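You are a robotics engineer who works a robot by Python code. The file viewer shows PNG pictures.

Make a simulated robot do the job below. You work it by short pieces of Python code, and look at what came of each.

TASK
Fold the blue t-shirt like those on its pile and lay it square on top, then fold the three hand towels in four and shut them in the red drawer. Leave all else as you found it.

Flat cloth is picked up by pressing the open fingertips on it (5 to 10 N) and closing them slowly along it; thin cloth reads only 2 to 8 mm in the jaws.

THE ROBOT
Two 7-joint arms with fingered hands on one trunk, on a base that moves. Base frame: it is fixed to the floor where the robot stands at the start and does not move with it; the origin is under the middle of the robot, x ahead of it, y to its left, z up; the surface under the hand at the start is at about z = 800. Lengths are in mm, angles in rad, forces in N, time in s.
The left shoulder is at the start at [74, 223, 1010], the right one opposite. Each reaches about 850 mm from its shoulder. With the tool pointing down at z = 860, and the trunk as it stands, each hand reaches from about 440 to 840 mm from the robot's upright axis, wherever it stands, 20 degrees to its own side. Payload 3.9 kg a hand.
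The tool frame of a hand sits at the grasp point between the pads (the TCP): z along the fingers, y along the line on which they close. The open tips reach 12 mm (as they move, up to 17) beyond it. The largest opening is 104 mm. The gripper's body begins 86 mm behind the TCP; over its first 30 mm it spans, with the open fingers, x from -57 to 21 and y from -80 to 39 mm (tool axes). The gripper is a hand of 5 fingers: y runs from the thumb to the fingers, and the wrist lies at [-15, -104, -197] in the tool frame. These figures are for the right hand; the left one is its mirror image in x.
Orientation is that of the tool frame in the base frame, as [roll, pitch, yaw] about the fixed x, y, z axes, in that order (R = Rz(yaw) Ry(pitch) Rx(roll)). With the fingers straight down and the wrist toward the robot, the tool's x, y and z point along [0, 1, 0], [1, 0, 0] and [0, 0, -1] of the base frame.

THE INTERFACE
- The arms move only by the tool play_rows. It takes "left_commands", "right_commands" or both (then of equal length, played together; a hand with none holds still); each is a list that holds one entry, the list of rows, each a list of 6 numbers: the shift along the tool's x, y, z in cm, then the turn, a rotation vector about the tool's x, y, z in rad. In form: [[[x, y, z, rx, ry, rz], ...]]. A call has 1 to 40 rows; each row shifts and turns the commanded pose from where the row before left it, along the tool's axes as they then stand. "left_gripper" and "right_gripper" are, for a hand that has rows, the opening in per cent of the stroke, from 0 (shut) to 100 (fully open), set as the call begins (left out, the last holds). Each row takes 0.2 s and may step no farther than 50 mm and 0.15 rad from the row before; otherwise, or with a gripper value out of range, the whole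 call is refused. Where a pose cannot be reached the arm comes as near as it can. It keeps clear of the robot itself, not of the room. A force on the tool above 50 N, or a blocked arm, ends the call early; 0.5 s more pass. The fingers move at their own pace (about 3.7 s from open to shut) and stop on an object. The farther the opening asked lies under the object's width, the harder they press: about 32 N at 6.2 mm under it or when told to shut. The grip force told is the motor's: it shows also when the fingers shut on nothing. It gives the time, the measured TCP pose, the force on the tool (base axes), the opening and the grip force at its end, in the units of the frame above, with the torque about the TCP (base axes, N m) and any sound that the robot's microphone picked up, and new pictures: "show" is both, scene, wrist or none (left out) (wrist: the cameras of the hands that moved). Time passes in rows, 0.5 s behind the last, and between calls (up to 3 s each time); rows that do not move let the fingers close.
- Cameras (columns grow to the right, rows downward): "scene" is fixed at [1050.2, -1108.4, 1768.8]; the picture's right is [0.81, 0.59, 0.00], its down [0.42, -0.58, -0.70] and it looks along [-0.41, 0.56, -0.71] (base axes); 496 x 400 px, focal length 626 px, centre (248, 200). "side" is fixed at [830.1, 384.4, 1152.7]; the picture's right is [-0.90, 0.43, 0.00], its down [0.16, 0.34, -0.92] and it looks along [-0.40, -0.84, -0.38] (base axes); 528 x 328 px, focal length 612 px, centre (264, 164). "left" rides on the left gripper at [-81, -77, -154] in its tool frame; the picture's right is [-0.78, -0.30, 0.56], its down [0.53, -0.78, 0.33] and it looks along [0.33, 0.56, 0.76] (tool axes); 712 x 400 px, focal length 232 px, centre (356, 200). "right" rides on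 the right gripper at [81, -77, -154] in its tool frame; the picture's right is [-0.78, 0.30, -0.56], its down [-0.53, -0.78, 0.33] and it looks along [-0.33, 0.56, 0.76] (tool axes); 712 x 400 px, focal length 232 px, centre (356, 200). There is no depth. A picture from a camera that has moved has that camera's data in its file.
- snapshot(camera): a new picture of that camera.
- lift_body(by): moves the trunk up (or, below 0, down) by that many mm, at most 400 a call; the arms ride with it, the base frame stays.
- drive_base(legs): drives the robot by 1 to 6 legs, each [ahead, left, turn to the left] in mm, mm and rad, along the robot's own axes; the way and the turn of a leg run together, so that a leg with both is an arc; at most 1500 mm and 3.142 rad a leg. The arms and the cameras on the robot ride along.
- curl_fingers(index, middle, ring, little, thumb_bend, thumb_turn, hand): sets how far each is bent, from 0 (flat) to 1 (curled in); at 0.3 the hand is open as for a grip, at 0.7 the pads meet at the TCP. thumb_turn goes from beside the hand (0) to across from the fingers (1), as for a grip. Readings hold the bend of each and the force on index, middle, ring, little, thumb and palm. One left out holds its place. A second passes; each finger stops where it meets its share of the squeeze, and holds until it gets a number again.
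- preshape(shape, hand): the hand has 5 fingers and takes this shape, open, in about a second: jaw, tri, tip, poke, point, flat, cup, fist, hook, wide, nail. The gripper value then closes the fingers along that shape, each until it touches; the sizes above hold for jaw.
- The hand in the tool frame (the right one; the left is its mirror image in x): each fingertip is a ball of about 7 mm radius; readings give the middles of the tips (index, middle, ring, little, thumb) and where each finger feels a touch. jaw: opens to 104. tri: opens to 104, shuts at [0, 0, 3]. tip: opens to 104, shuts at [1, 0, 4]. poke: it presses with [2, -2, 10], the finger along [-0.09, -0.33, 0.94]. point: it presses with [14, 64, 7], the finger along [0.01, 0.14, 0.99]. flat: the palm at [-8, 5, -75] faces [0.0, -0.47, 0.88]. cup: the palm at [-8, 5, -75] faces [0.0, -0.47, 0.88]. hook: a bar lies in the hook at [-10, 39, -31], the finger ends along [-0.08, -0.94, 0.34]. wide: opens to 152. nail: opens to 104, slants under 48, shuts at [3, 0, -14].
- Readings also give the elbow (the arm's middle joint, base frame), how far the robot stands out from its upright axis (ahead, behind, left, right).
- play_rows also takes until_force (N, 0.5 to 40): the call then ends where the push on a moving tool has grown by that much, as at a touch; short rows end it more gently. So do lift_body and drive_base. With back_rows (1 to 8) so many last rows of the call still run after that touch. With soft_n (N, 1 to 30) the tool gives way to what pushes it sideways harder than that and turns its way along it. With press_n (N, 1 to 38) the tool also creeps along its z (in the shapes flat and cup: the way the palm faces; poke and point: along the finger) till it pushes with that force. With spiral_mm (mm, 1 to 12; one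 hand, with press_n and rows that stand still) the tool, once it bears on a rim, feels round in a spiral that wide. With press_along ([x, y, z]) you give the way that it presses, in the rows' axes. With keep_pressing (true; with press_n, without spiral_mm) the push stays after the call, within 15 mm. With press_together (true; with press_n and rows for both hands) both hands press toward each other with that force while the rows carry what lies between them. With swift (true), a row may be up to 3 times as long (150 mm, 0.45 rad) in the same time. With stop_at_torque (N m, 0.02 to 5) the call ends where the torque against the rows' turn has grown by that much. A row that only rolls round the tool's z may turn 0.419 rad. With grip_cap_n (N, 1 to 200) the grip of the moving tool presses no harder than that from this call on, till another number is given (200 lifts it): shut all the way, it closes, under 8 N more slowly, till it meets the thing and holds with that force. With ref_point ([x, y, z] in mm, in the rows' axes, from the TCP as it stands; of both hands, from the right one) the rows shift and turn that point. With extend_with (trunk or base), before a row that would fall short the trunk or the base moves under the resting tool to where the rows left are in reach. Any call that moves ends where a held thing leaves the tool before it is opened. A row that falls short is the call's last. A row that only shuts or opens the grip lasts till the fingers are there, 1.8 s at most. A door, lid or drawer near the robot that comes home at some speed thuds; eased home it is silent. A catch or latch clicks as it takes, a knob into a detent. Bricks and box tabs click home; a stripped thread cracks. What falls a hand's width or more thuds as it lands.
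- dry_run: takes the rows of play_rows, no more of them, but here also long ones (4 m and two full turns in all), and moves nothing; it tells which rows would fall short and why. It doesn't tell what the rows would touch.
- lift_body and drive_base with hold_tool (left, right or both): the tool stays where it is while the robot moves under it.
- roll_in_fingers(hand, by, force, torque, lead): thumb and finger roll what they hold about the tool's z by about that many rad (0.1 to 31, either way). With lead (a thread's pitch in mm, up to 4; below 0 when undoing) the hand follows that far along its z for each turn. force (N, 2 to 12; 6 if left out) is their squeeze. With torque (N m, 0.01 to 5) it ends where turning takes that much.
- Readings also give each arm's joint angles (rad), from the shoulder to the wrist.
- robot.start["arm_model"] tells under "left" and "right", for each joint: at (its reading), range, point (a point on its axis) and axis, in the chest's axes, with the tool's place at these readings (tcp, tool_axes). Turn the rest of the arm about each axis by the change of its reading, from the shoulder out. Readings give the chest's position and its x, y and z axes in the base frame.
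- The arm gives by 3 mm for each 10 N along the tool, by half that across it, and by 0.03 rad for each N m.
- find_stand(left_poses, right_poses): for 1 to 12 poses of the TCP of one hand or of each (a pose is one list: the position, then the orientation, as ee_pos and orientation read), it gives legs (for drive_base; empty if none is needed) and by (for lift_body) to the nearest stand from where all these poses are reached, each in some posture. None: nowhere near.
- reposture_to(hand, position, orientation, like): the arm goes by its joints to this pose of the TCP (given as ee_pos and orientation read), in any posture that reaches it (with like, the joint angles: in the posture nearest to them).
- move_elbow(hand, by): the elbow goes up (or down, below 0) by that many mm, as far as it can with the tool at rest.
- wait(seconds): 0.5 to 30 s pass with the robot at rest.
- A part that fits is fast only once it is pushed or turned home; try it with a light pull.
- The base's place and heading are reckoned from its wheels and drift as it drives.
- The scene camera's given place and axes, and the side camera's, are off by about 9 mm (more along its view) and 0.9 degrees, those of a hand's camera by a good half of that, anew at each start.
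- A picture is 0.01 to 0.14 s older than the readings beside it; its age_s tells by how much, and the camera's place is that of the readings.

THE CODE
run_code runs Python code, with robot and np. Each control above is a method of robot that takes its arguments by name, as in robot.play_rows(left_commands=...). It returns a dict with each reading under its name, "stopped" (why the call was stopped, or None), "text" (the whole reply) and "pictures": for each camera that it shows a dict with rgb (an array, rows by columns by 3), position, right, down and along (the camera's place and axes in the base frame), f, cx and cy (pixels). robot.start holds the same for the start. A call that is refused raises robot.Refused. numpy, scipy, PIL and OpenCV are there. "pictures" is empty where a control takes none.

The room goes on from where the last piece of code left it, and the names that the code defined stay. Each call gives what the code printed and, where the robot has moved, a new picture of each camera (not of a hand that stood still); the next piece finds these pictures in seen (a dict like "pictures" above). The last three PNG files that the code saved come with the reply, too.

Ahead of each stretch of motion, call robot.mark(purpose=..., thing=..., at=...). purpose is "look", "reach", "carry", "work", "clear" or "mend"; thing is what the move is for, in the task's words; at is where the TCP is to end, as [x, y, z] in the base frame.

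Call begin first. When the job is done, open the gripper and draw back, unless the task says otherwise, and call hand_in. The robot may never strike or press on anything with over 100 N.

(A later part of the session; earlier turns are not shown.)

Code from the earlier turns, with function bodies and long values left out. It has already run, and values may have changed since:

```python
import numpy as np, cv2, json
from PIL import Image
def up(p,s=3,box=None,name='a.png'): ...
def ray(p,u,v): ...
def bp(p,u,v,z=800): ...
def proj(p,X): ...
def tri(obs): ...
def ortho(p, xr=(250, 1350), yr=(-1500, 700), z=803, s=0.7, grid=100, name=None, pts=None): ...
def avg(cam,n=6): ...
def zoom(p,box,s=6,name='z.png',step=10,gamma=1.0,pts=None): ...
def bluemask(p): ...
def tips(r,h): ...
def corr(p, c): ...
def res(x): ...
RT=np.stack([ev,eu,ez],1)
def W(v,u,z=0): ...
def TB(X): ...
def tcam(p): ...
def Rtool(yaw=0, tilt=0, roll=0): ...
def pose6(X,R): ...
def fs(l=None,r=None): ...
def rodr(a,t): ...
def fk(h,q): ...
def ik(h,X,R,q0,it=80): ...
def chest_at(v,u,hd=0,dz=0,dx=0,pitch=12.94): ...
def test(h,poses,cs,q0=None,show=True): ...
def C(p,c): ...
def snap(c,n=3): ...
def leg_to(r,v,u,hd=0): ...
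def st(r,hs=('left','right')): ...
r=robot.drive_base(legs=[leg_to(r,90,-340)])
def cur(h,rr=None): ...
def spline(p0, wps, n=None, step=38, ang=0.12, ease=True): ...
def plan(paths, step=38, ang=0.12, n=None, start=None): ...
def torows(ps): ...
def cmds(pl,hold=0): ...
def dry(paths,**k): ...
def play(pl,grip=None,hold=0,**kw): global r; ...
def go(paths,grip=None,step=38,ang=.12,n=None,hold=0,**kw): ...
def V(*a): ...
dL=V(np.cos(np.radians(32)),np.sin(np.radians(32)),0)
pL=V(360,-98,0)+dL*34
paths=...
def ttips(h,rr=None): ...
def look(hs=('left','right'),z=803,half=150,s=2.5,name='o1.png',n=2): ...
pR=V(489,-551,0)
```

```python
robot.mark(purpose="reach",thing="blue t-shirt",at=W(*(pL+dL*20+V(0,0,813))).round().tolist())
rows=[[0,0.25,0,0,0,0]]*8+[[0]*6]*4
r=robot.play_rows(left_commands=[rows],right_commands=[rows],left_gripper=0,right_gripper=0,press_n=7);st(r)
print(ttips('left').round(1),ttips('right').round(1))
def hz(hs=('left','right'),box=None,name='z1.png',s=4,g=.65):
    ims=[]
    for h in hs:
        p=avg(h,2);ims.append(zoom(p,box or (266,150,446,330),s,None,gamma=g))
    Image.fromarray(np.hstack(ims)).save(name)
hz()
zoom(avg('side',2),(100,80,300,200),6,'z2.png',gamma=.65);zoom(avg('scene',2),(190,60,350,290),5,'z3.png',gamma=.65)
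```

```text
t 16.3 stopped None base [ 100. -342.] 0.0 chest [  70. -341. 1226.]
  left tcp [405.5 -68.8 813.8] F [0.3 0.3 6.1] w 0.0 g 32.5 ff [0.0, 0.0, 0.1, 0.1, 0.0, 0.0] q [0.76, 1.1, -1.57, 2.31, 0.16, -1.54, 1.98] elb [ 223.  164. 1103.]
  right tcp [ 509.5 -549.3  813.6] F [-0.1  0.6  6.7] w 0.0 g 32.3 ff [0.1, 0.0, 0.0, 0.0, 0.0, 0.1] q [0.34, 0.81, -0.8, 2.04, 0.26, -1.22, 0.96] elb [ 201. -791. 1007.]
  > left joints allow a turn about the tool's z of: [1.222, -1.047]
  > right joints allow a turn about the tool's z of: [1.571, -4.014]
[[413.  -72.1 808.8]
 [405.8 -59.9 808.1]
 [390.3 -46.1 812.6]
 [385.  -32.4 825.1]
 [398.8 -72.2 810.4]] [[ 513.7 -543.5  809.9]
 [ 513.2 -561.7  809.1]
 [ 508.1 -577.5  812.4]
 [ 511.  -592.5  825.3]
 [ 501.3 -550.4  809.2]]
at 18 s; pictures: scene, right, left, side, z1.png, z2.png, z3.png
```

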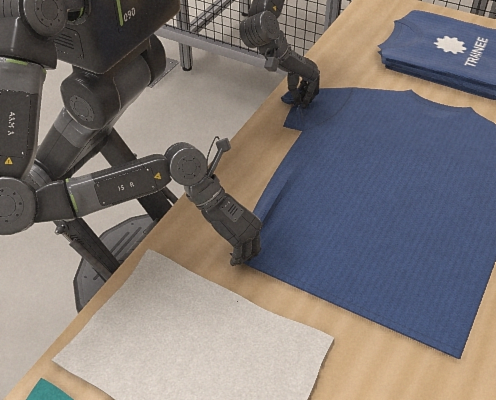

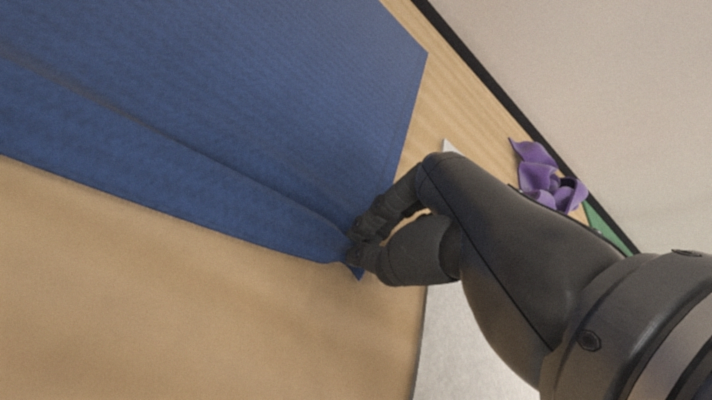

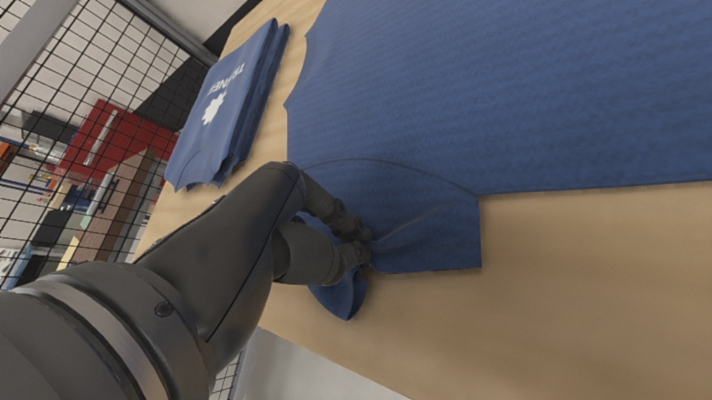

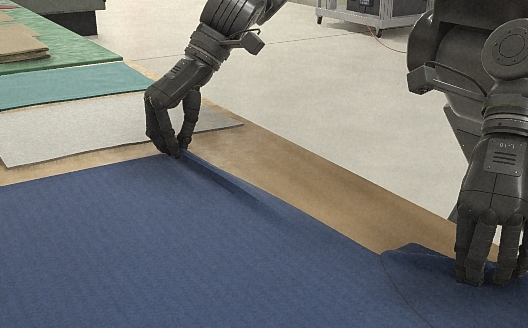

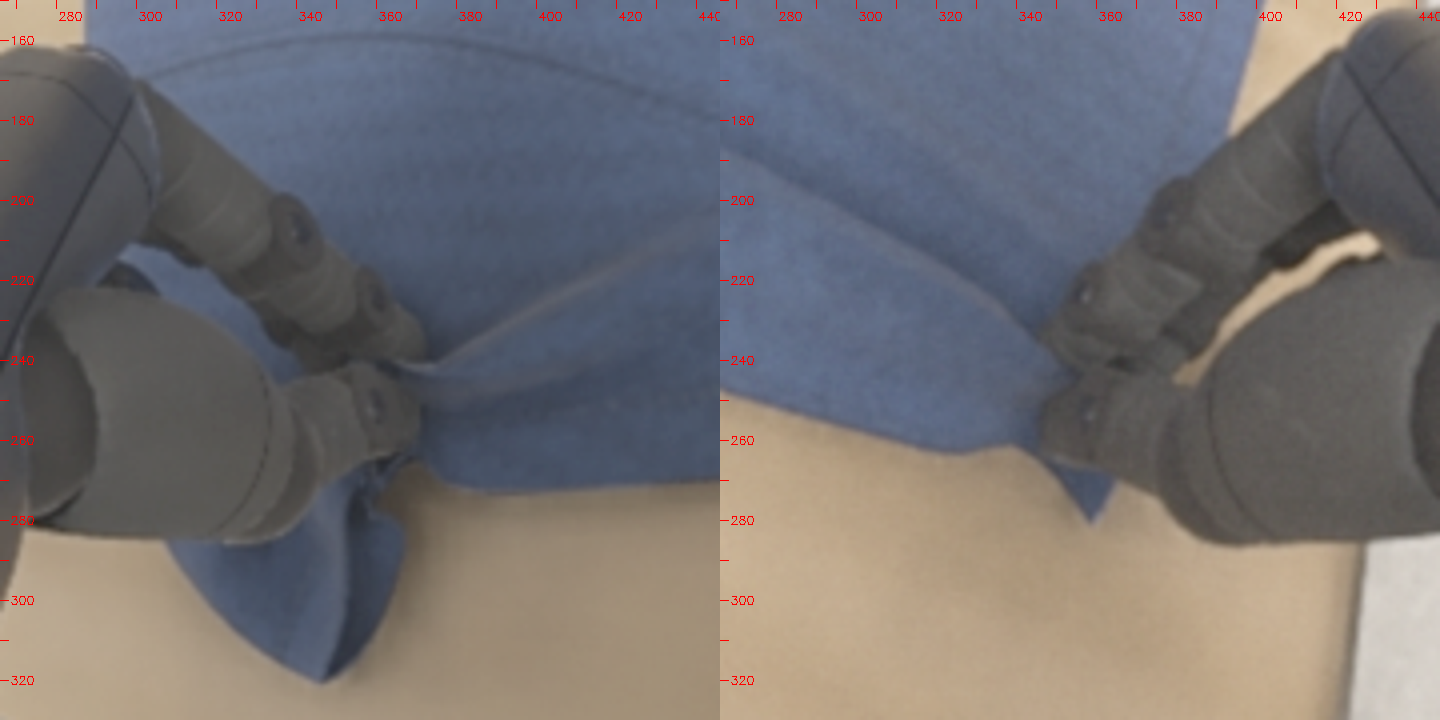

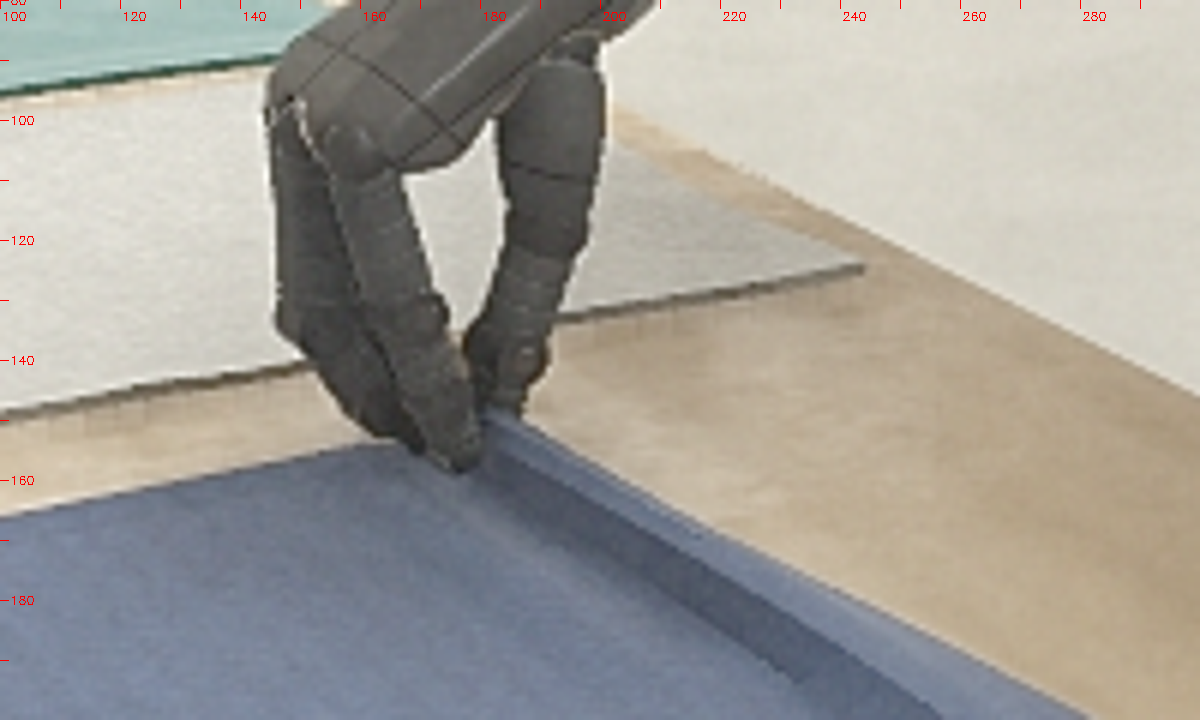

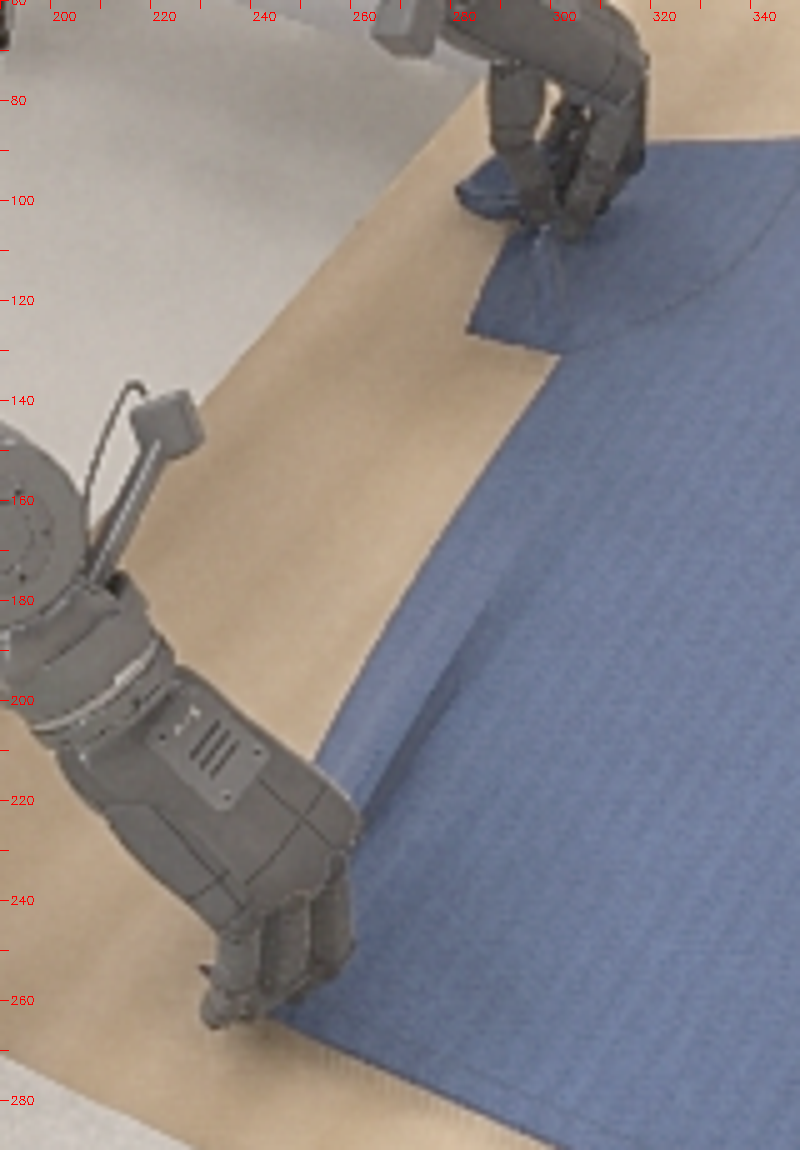

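```python
robot.mark(purpose="work",thing="blue t-shirt",at=W(712,-69,830).round().tolist())
p1={'left':[(V(432,-69,862),Rtool(27)),(V(490,-69,918),Rtool(15,0,4)),(V(563,-69,955),Rtool(0,0,10))],
    'right':[(V(520,-549,832),Rtool(0,0,3)),(V(538,-549,848),Rtool(0,0,8)),(V(560,-549,858),Rtool(0,0,15))]}
dry(p1,step=25)
go(p1,step=25)
```

```text
10 rows: every row is in reach
left fingertips at the last pose, as now bent (base frame): [[572.0, -5.0, 945.0], [571.0, 8.0, 945.0], [564.0, 28.0, 950.0], [566.0, 43.0, 963.0], [560.0, 0.0, 949.0]]
right fingertips at the last pose, as now bent (base frame): [[627.0, -470.0, 849.0], [630.0, -485.0, 849.0], [627.0, -503.0, 853.0], [635.0, -518.0, 865.0], [616.0, -478.0, 852.0]]
t 21.5 stopped None base [ 100. -342.] 0.0 chest [  72. -341. 1226.]
  left tcp [563.4 -69.7 950.8] F [ 0.2 -0.2 -0.4] w 0.0 g 32.0 ff [0.1, 0.0, 0.0, 0.0, 0.1, 0.1] q [1.23, 1.05, -1.33, 1.92, 1.03, -1.26, 0.9] elb [ 279.  157. 1169.]
  right tcp [ 560.7 -550.7  853.8] F [-0.3  0.   0.2] w 0.0 g 31.8 ff [0.1, 0.0, 0.0, 0.0, 0.1, 0.1] q [0.65, 0.67, -0.78, 1.78, 0.66, -1.5, 0.73] elb [ 282. -757. 1022.]
  > left joints allow a turn about the tool's z of: [3.316, -2.443]
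  > right joints allow a turn about the tool's z of: [2.793, -2.443]
at 22 s; pictures: scene, right, left, side
```

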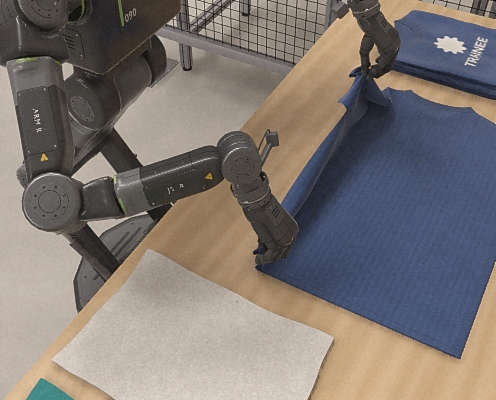

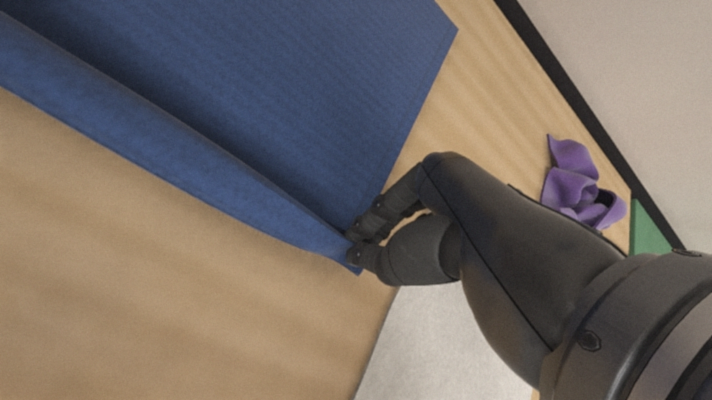

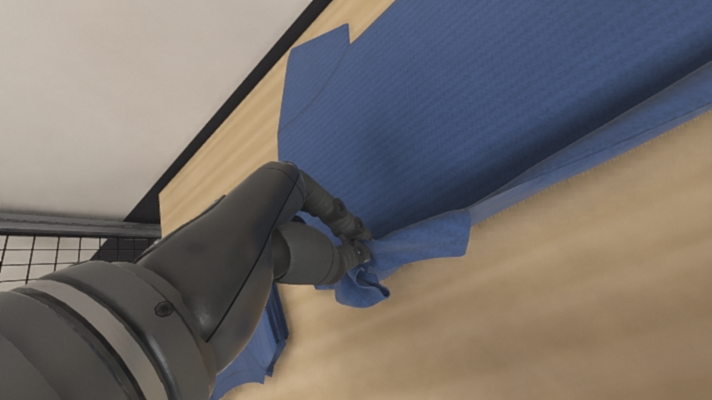

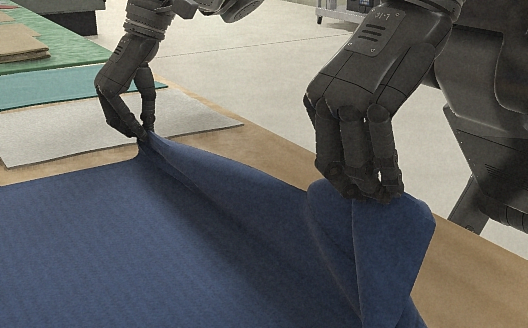

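```python
zoom(avg('scene',3),(230,40,430,300),4.5,'z1.png',gamma=.6);zoom(avg('side',3),(80,80,470,328),3.5,'z2.png',gamma=.6)
for rl,rr_ in [(20,45),(25,50),(25,55)]:
    p2={'left':[(V(640,-69,915),Rtool(-12,0,15)),(V(712,-69,838),Rtool(-25,0,rl))],
    'right':[(V(585,-550,848),Rtool(0,0,32)),(V(603,-550,826),Rtool(0,0,rr_))]}
    dry(p2,step=25)
```

```text
9 rows: every row is in reach
left fingertips at the last pose, as now bent (base frame): [[715.0, 13.0, 832.0], [719.0, 25.0, 832.0], [723.0, 46.0, 837.0], [733.0, 59.0, 849.0], [708.0, 23.0, 837.0]]
right fingertips at the last pose, as now bent (base frame): [[666.0, -463.0, 821.0], [669.0, -480.0, 820.0], [669.0, -497.0, 826.0], [682.0, -511.0, 833.0], [659.0, -472.0, 828.0]]
9 rows: every row is in reach
left fingertips at the last pose, as now bent (base frame): [[715.0, 13.0, 832.0], [719.0, 25.0, 832.0], [723.0, 46.0, 837.0], [734.0, 58.0, 848.0], [708.0, 22.0, 838.0]]
right fingertips at the last pose, as now bent (base frame): [[665.0, -463.0, 821.0], [668.0, -480.0, 820.0], [669.0, -497.0, 826.0], [682.0, -511.0, 832.0], [659.0, -472.0, 829.0]]
9 rows: every row is in reach
left fingertips at the last pose, as now bent (base frame): [[715.0, 13.0, 832.0], [719.0, 25.0, 832.0], [723.0, 46.0, 837.0], [734.0, 58.0, 848.0], [708.0, 22.0, 838.0]]
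right fingertips at the last pose, as now bent (base frame): [[665.0, -463.0, 820.0], [667.0, -480.0, 820.0], [669.0, -497.0, 826.0], [683.0, -511.0, 831.0], [660.0, -472.0, 829.0]]
at 22 s; pictures: scene, side, z1.png, z2.png
```

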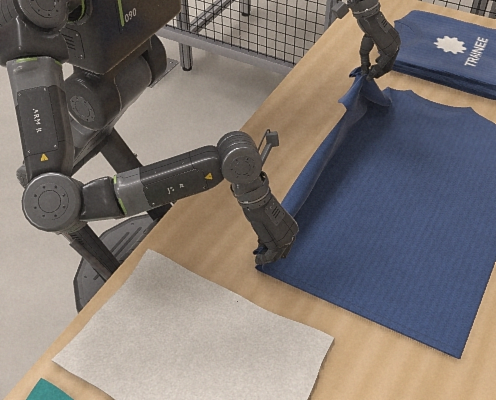

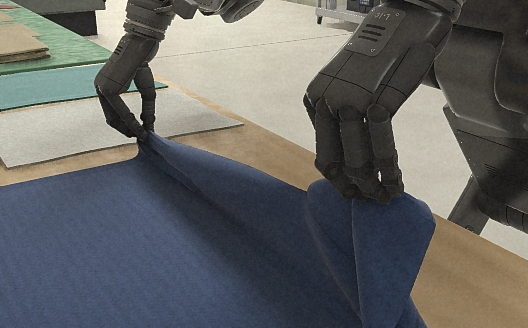

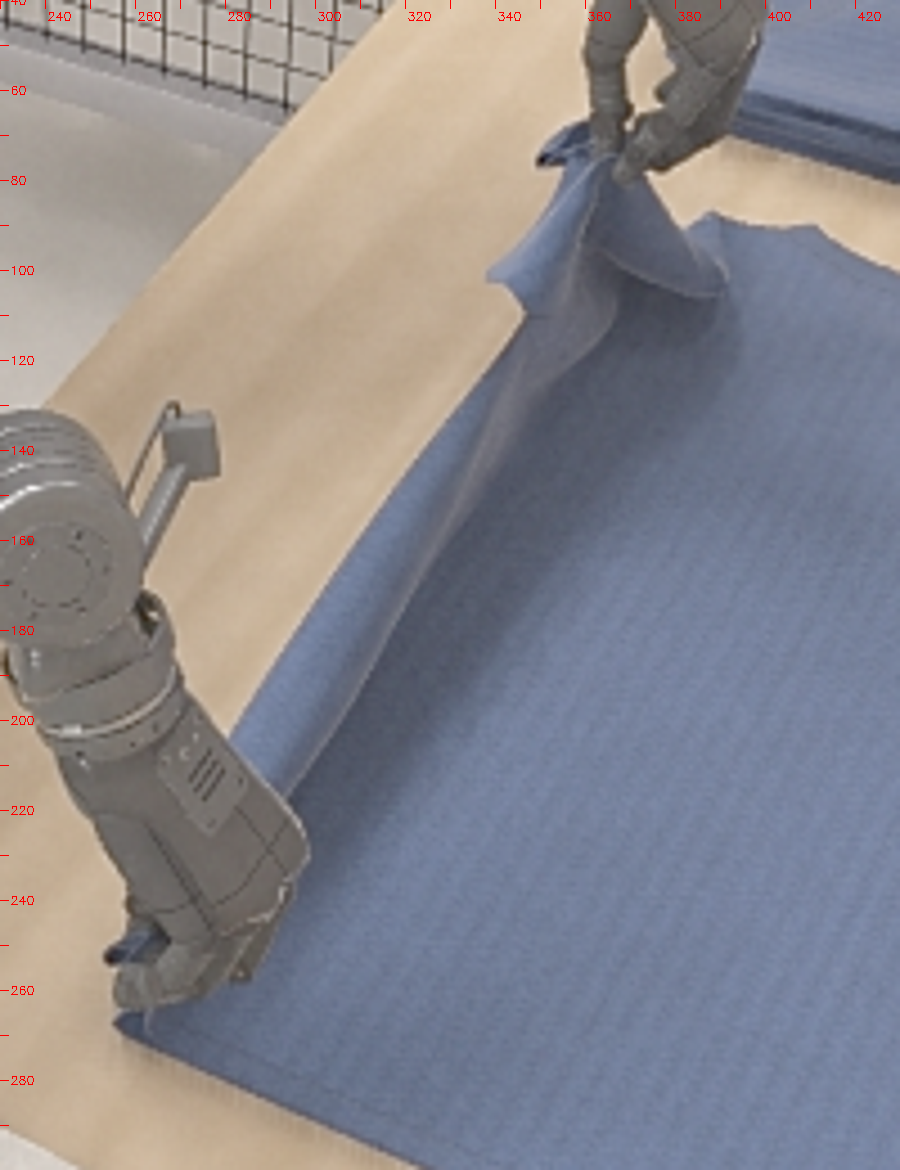

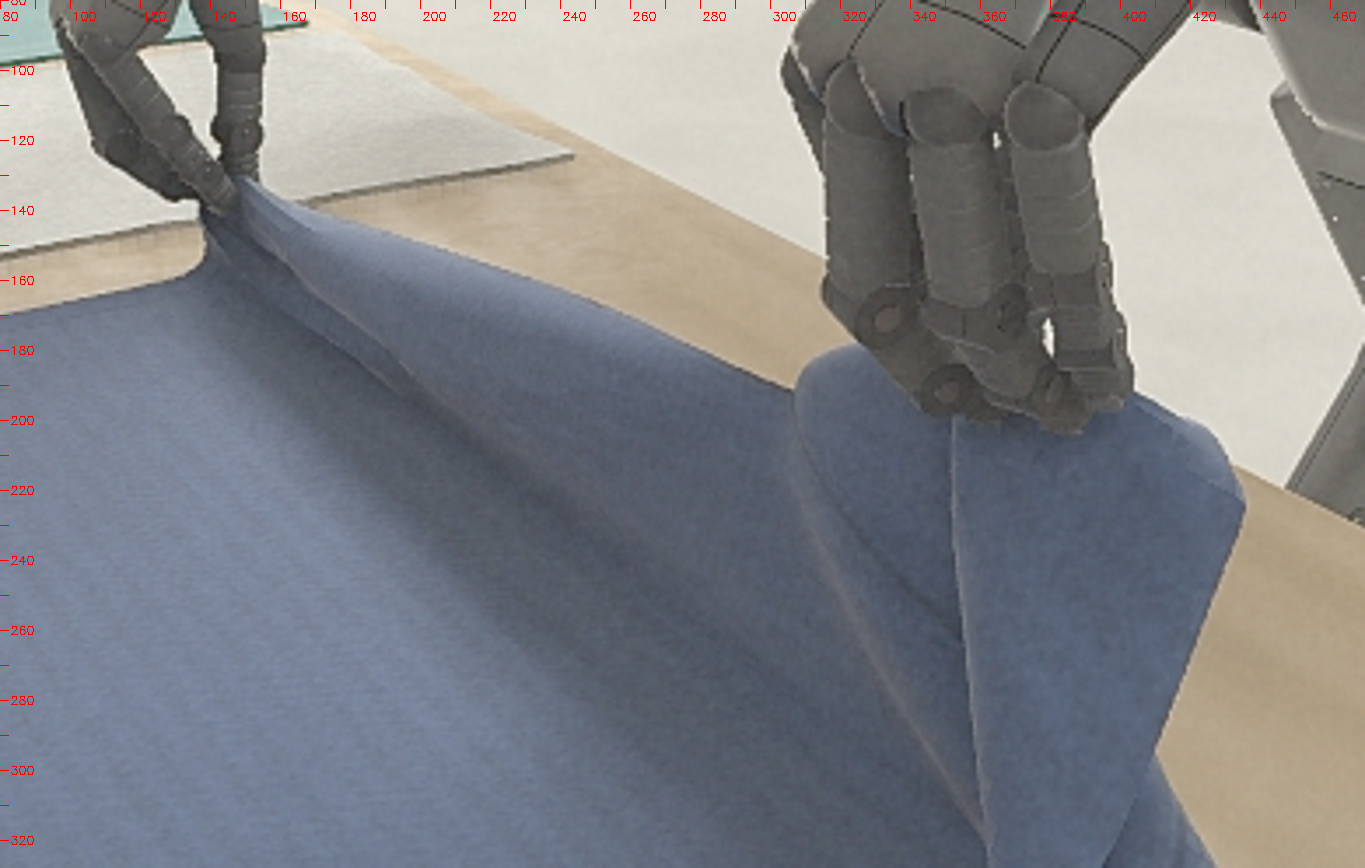

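```python
p2={'left':[(V(645,-69,915),Rtool(-12,0,18)),(V(714,-69,838),Rtool(-25,0,28))],
    'right':[(V(586,-550,849),Rtool(0,0,34)),(V(604,-550,830),Rtool(0,0,55))]}
go(p2,step=22,ang=.09)
def tops(cs=('scene',),vr=(300,1150),ur=(-700,300),z=805,s=1.0,name='o1.png',n=2,grid=100,pts=None):
    out={c:snap(c,n) for c in cs}
    ims=[ortho(out[c],vr,ur,z,s,grid,pts=pts) for c in cs]
    im=np.hstack(ims);im=(255*(im/255.)**.75).astype('uint8');Image.fromarray(im).save(name);return out
_=tops(s=1.3);zoom(avg('side',3),(0,80,470,328),3,'z2.png',gamma=.6)
```

```text
t 24.9 stopped None base [ 100. -342.] 0.0 chest [  75. -341. 1225.]
  left tcp [714.1 -69.2 838.4] F [-0.6  0.8 -0.7] w 0.0 g 32.1 ff [0.0, 0.0, 0.1, 0.0, 0.0, 0.0] q [1.32, 0.16, -1.49, 0.12, 1.58, -1.17, -0.5] elb [ 426.  -86. 1142.]
  right tcp [ 604.5 -550.1  830.2] F [-0.2  0.4  0.1] w 0.0 g 32.0 ff [0.1, 0.0, 0.0, 0.0, 0.0, 0.0] q [1.12, 0.18, -0.87, 0.48, 0.9, -1.72, 0.2] elb [ 408. -608. 1091.]
  > left joints allow a turn about the tool's z of: [0.0, 0.0]
  > right joints allow a turn about the tool's z of: [0.524, -0.175]
at 25 s; pictures: scene, right, left, side, o1.png, z2.png
```

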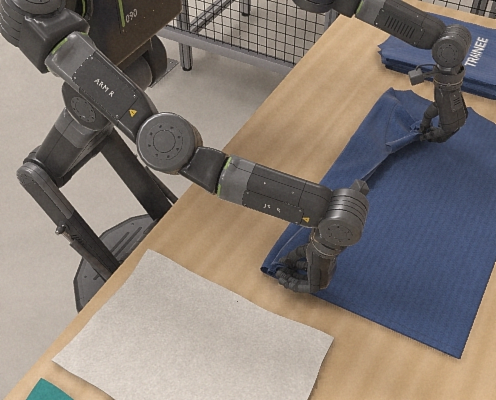

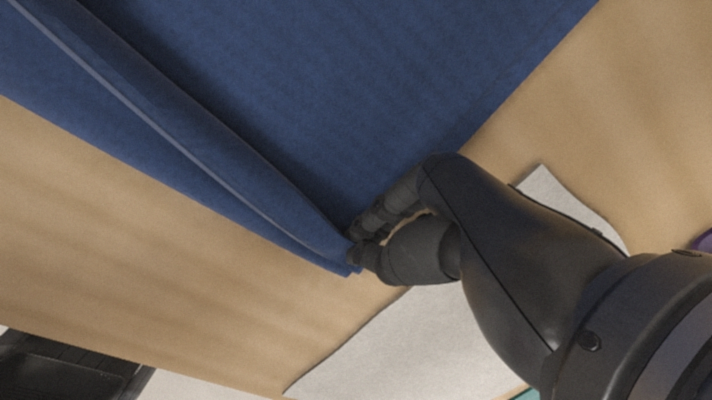

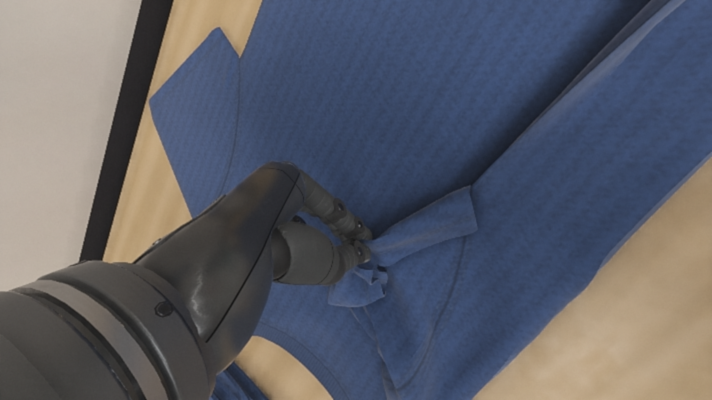

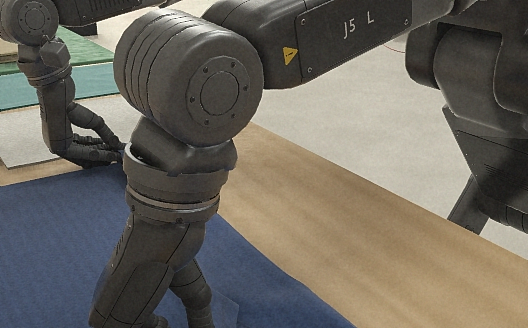

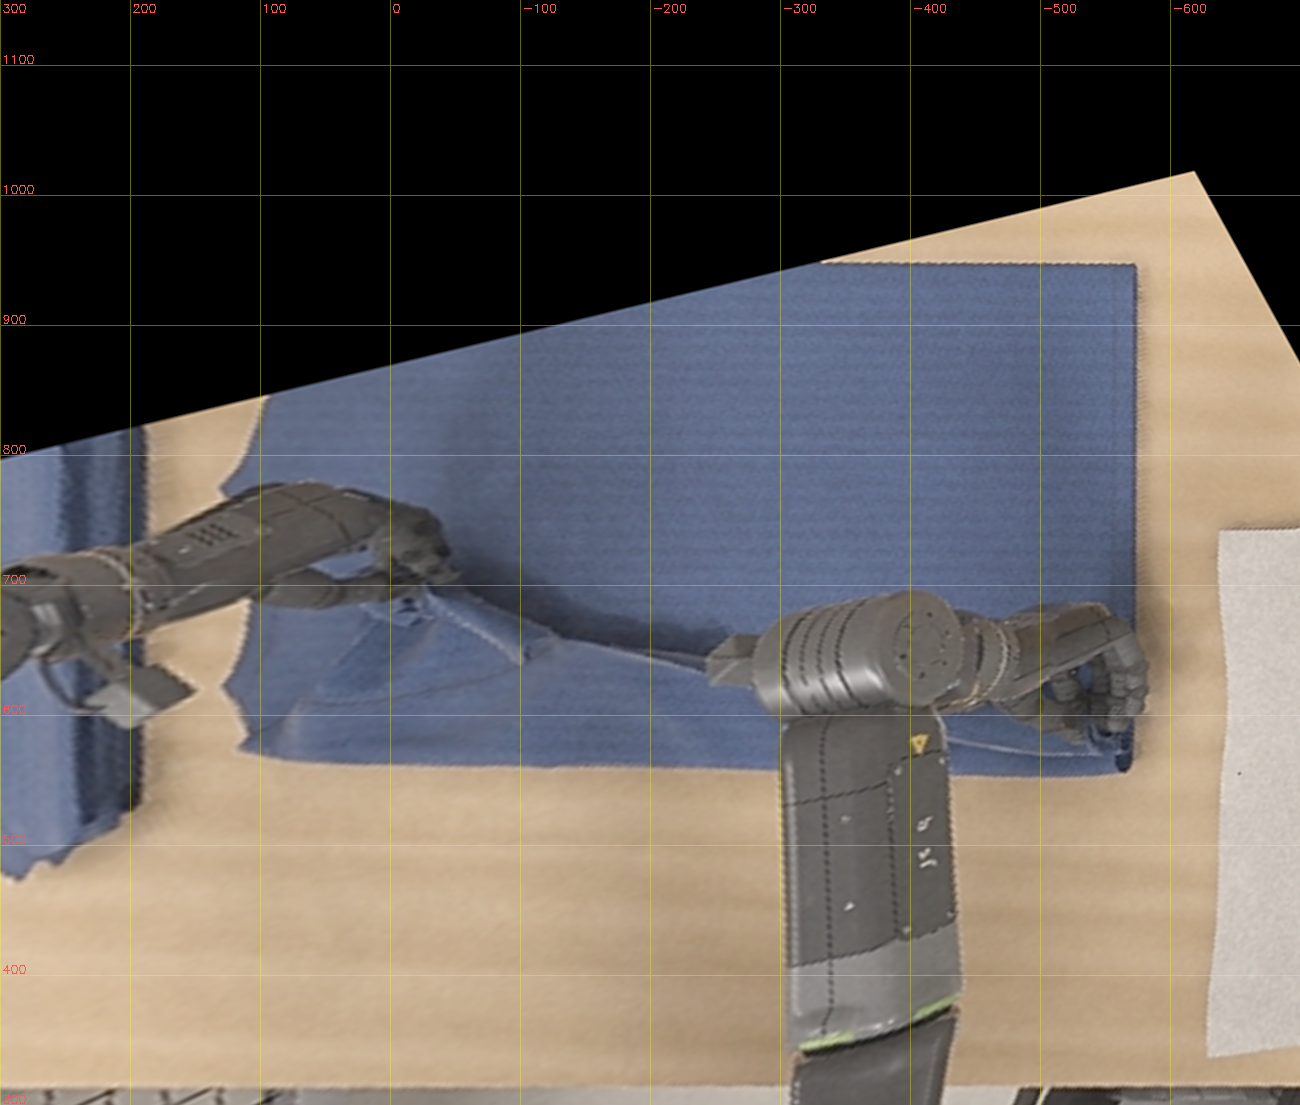

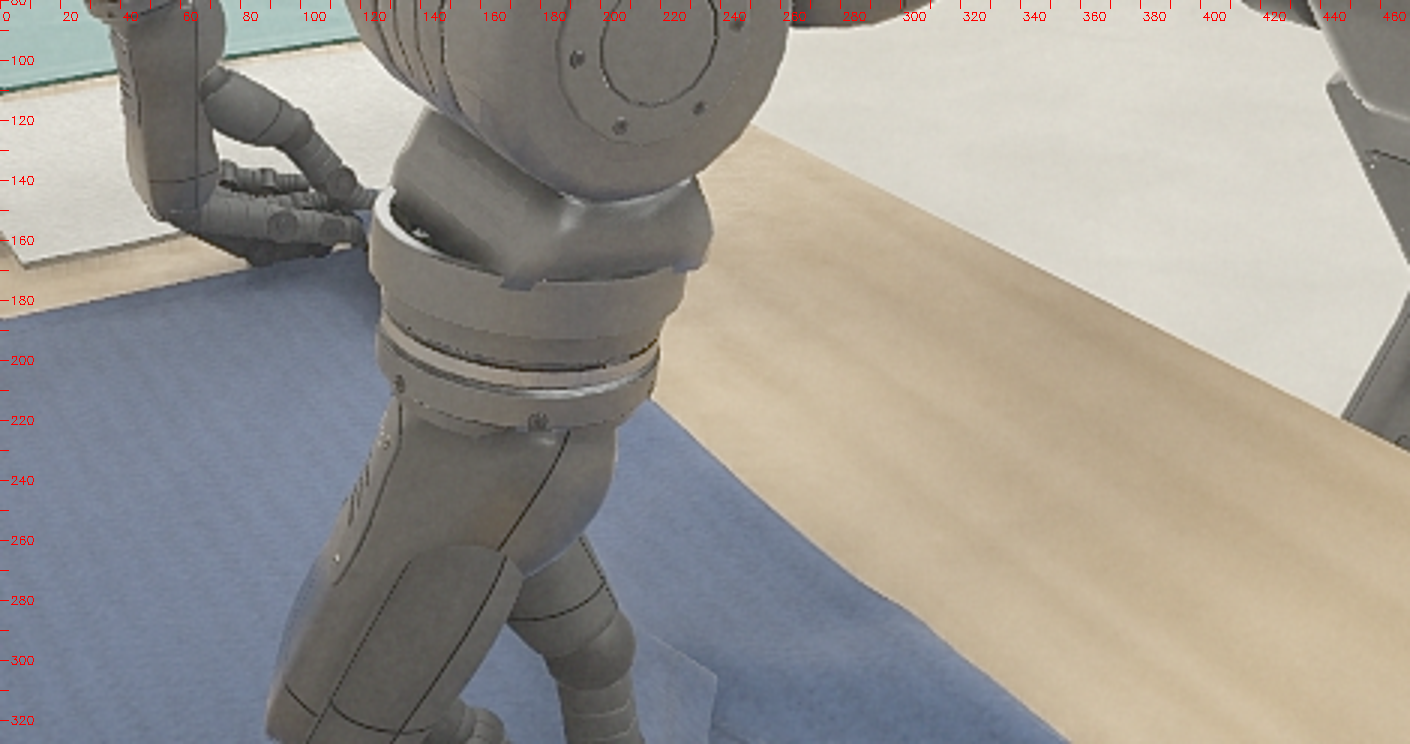

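```python
robot.mark(purpose="clear",thing="blue t-shirt",at=W(760,-75,832).round().tolist())
p3={'left':[(V(728,-72,835),Rtool(-22,0,18)),(V(752,-78,830),Rtool(-18,0,3))],
    'right':[(V(620,-548,832),Rtool(0,0,40)),(V(648,-545,830),Rtool(0,0,15))]}
dry(p3,n=7)
go(p3,n=7,grip=40)
_=tops(s=1.3);hz()
```

```text
7 rows: every row is in reach
left fingertips at the last pose, as now bent (base frame): [[757.0, 9.0, 826.0], [760.0, 22.0, 826.0], [759.0, 43.0, 830.0], [764.0, 57.0, 843.0], [748.0, 18.0, 829.0]]
right fingertips at the last pose, as now bent (base frame): [[712.0, -452.0, 824.0], [715.0, -469.0, 825.0], [712.0, -486.0, 829.0], [721.0, -501.0, 841.0], [703.0, -461.0, 828.0]]
t 27.4 stopped None base [ 100. -342.] 0.0 chest [  74. -341. 1223.]
  left tcp [749.4 -77.6 831.1] F [ 0.3 -0.   0.2] w 43.5 g 0.1 ff [0.1, 0.0, 0.0, 0.0, 0.0, 0.0] q [1.23, 0.56, -1.52, 0.87, 1.41, -0.68, 0.02] elb [ 382.   38. 1125.]
  right tcp [ 646.6 -544.4  830.2] F [-0.3  0.2  0.2] w 42.1 g 0.0 ff [0.0, 0.0, 0.1, 0.0, 0.1, 0.0] q [0.8, 0.5, -0.81, 1.37, 0.65, -1.36, 0.57] elb [ 332. -709. 1027.]
  > left joints allow a turn about the tool's z of: [0.349, -1.396]
  > right joints allow a turn about the tool's z of: [1.571, -1.396]
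at 27 s; pictures: scene, right, left, side, o1.png, z1.png
```

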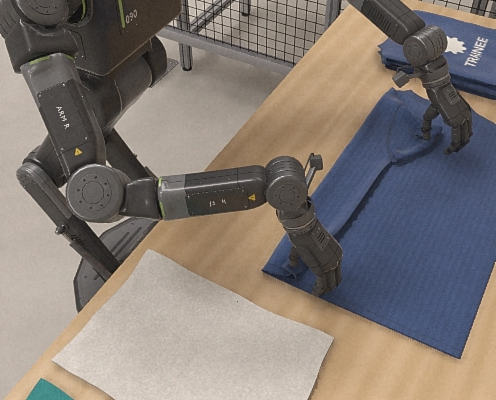

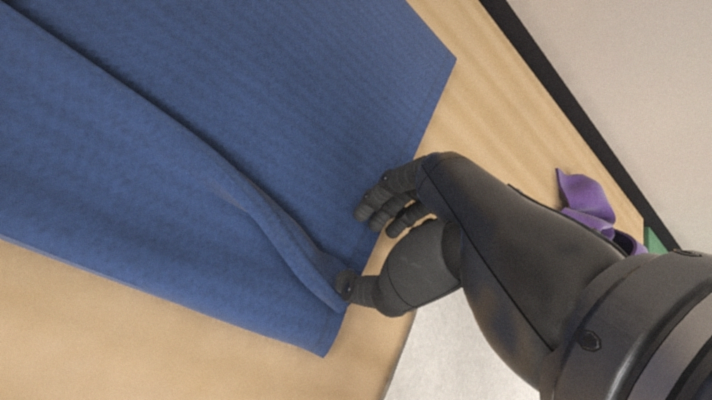

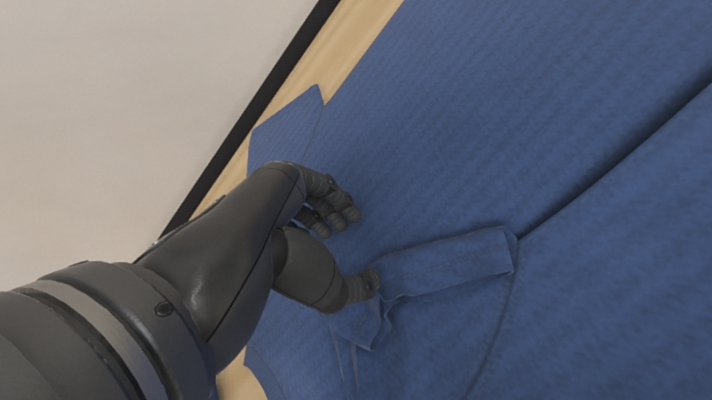

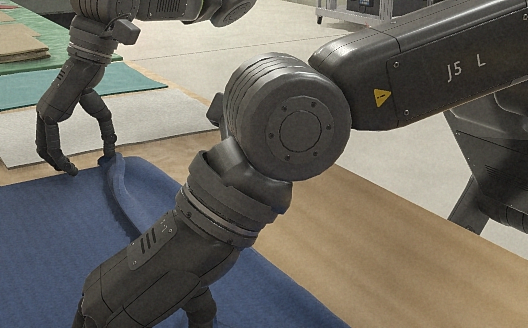

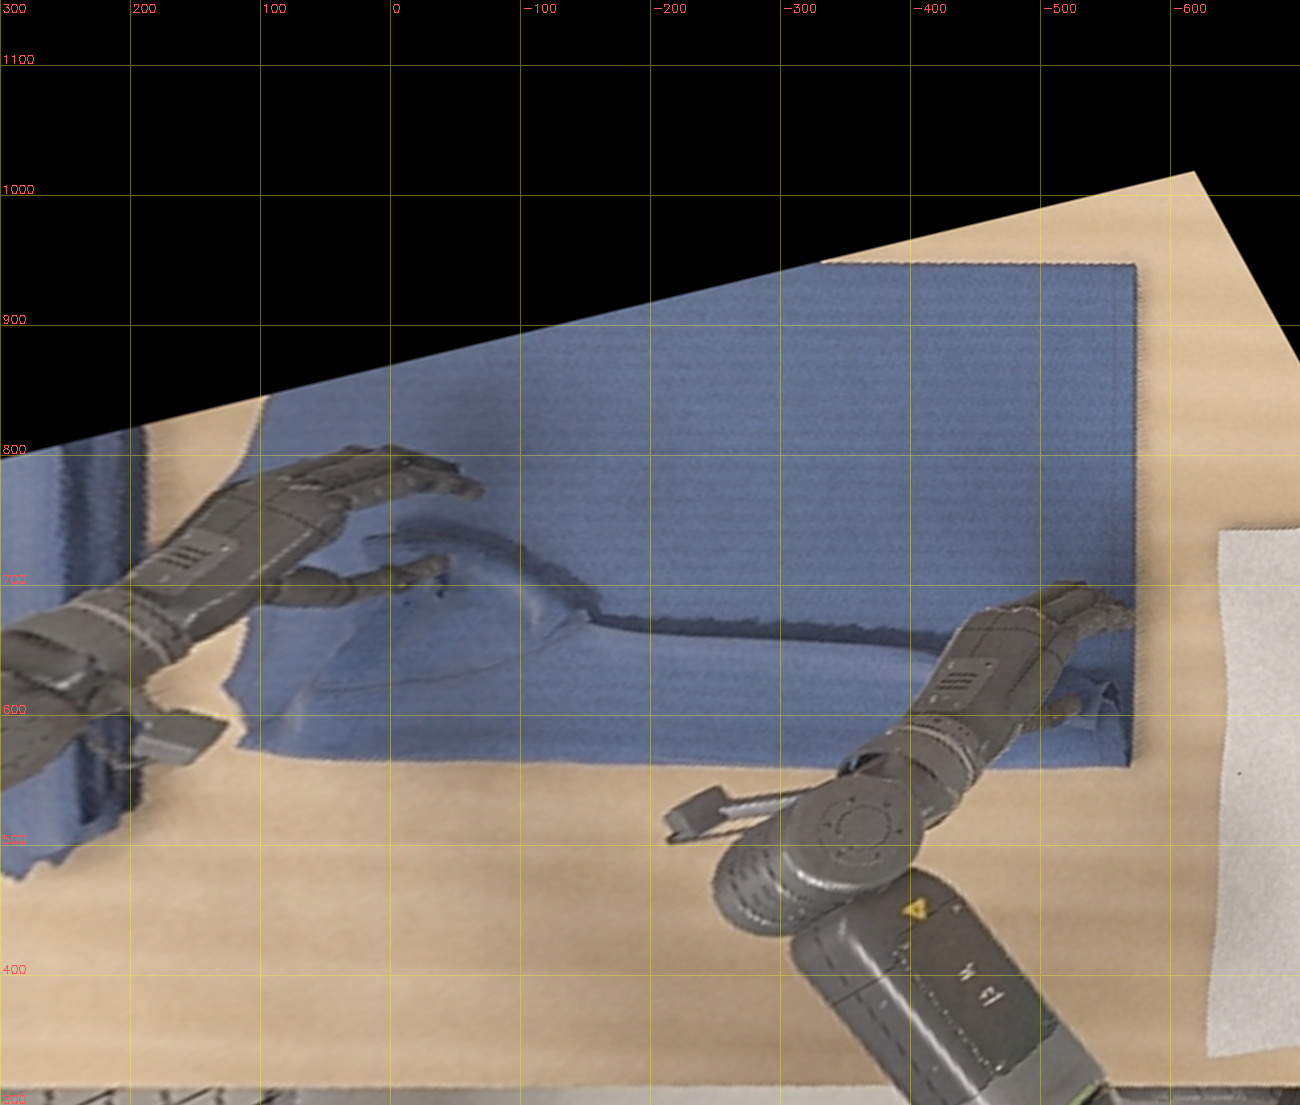

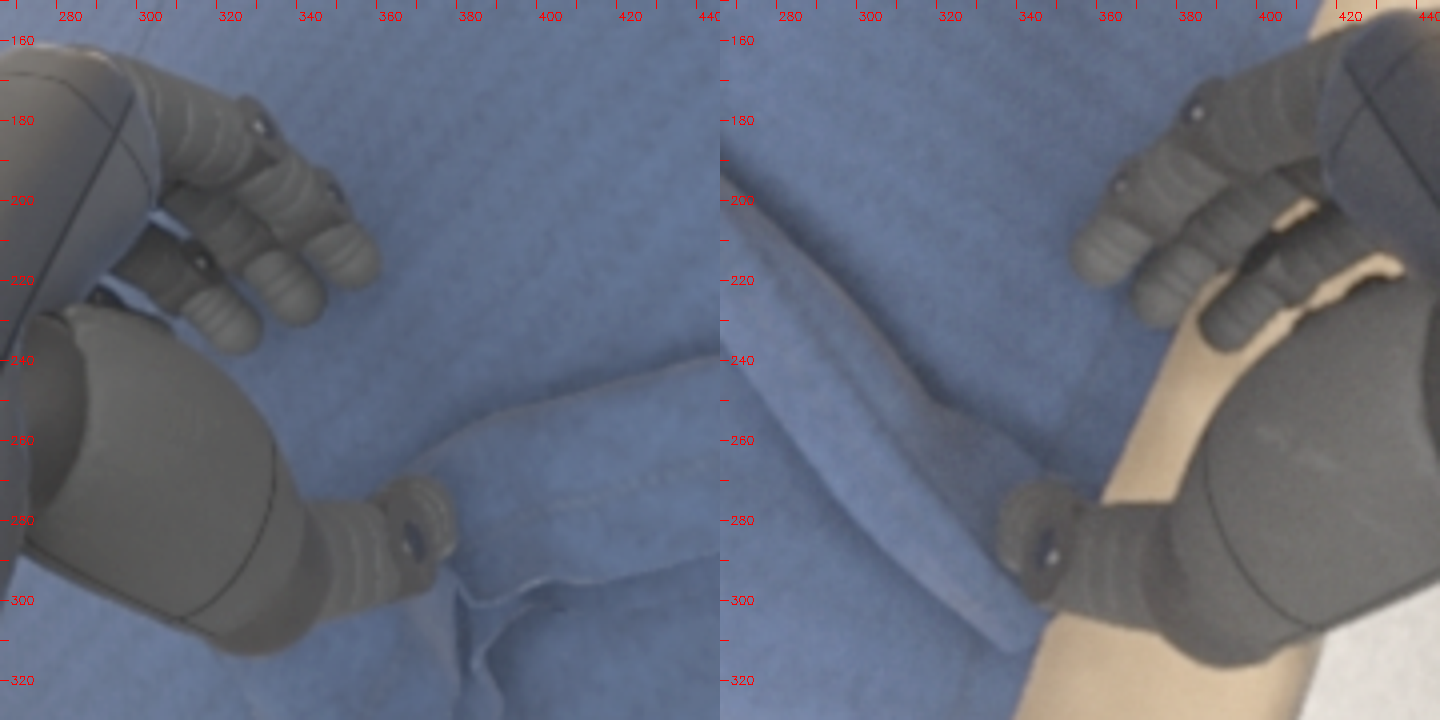

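```python
def bytip(X,R,off): return (np.array(X,float)-TB(R@np.array(off,float)),R)
th=(0,-30,3)
robot.mark(purpose="work",thing="blue t-shirt",at=W(815,-120,824).round().tolist())
p4={'left':[bytip((712,-72,817),Rtool(-18,0,-8),th),bytip((750,-88,815),Rtool(-18,0,-12),th),bytip((788,-104,815),Rtool(-18,0,-14),th),bytip((795,-104,865),Rtool(-10,0,-14),th)],
    'right':[bytip((607,-546,817),Rtool(0,0,-5),th),bytip((642,-546,815),Rtool(0,0,-10),th),bytip((678,-546,814),Rtool(0,0,-12),th),bytip((700,-546,865),Rtool(0,0,-12),th)]}
dry(p4,step=13,ang=.09)
go(p4,step=13,ang=.09)
_=tops(s=1.3);hz()
```

```text
17 rows: every row is in reach
left fingertips at the last pose, as now bent (base frame): [[859.0, -12.0, 878.0], [860.0, 5.0, 878.0], [861.0, 22.0, 881.0], [859.0, 37.0, 894.0], [804.0, -3.0, 865.0]]
right fingertips at the last pose, as now bent (base frame): [[819.0, -441.0, 876.0], [821.0, -458.0, 876.0], [824.0, -475.0, 880.0], [824.0, -489.0, 892.0], [764.0, -454.0, 865.0]]
t 31.3 stopped None base [ 100. -342.] 0.0 chest [  74. -341. 1226.]
  left tcp [ 823.7 -108.5  874.9] F [ 0.3 -0.6  0.7] w 43.5 g 0.0 ff [0.1, 0.0, 0.0, 0.1, 0.0, 0.0] q [1.28, 0.46, -1.59, 0.78, 1.17, -0.41, 0.4] elb [ 399.    9. 1134.]
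  right tcp [ 728.2 -546.4  873.8] F [-0.1  0.4  0. ] w 42.1 g 0.0 ff [0.0, 0.0, 0.0, 0.1, 0.0, 0.0] q [0.77, 0.52, -0.81, 1.42, 0.33, -0.99, 0.7] elb [ 323. -715. 1025.]
  > left joints allow a turn about the tool's z of: [0.0, 0.0]
  > right joints allow a turn about the tool's z of: [1.92, -1.745]
at 31 s; pictures: scene, right, left, side, o1.png, z1.png
```

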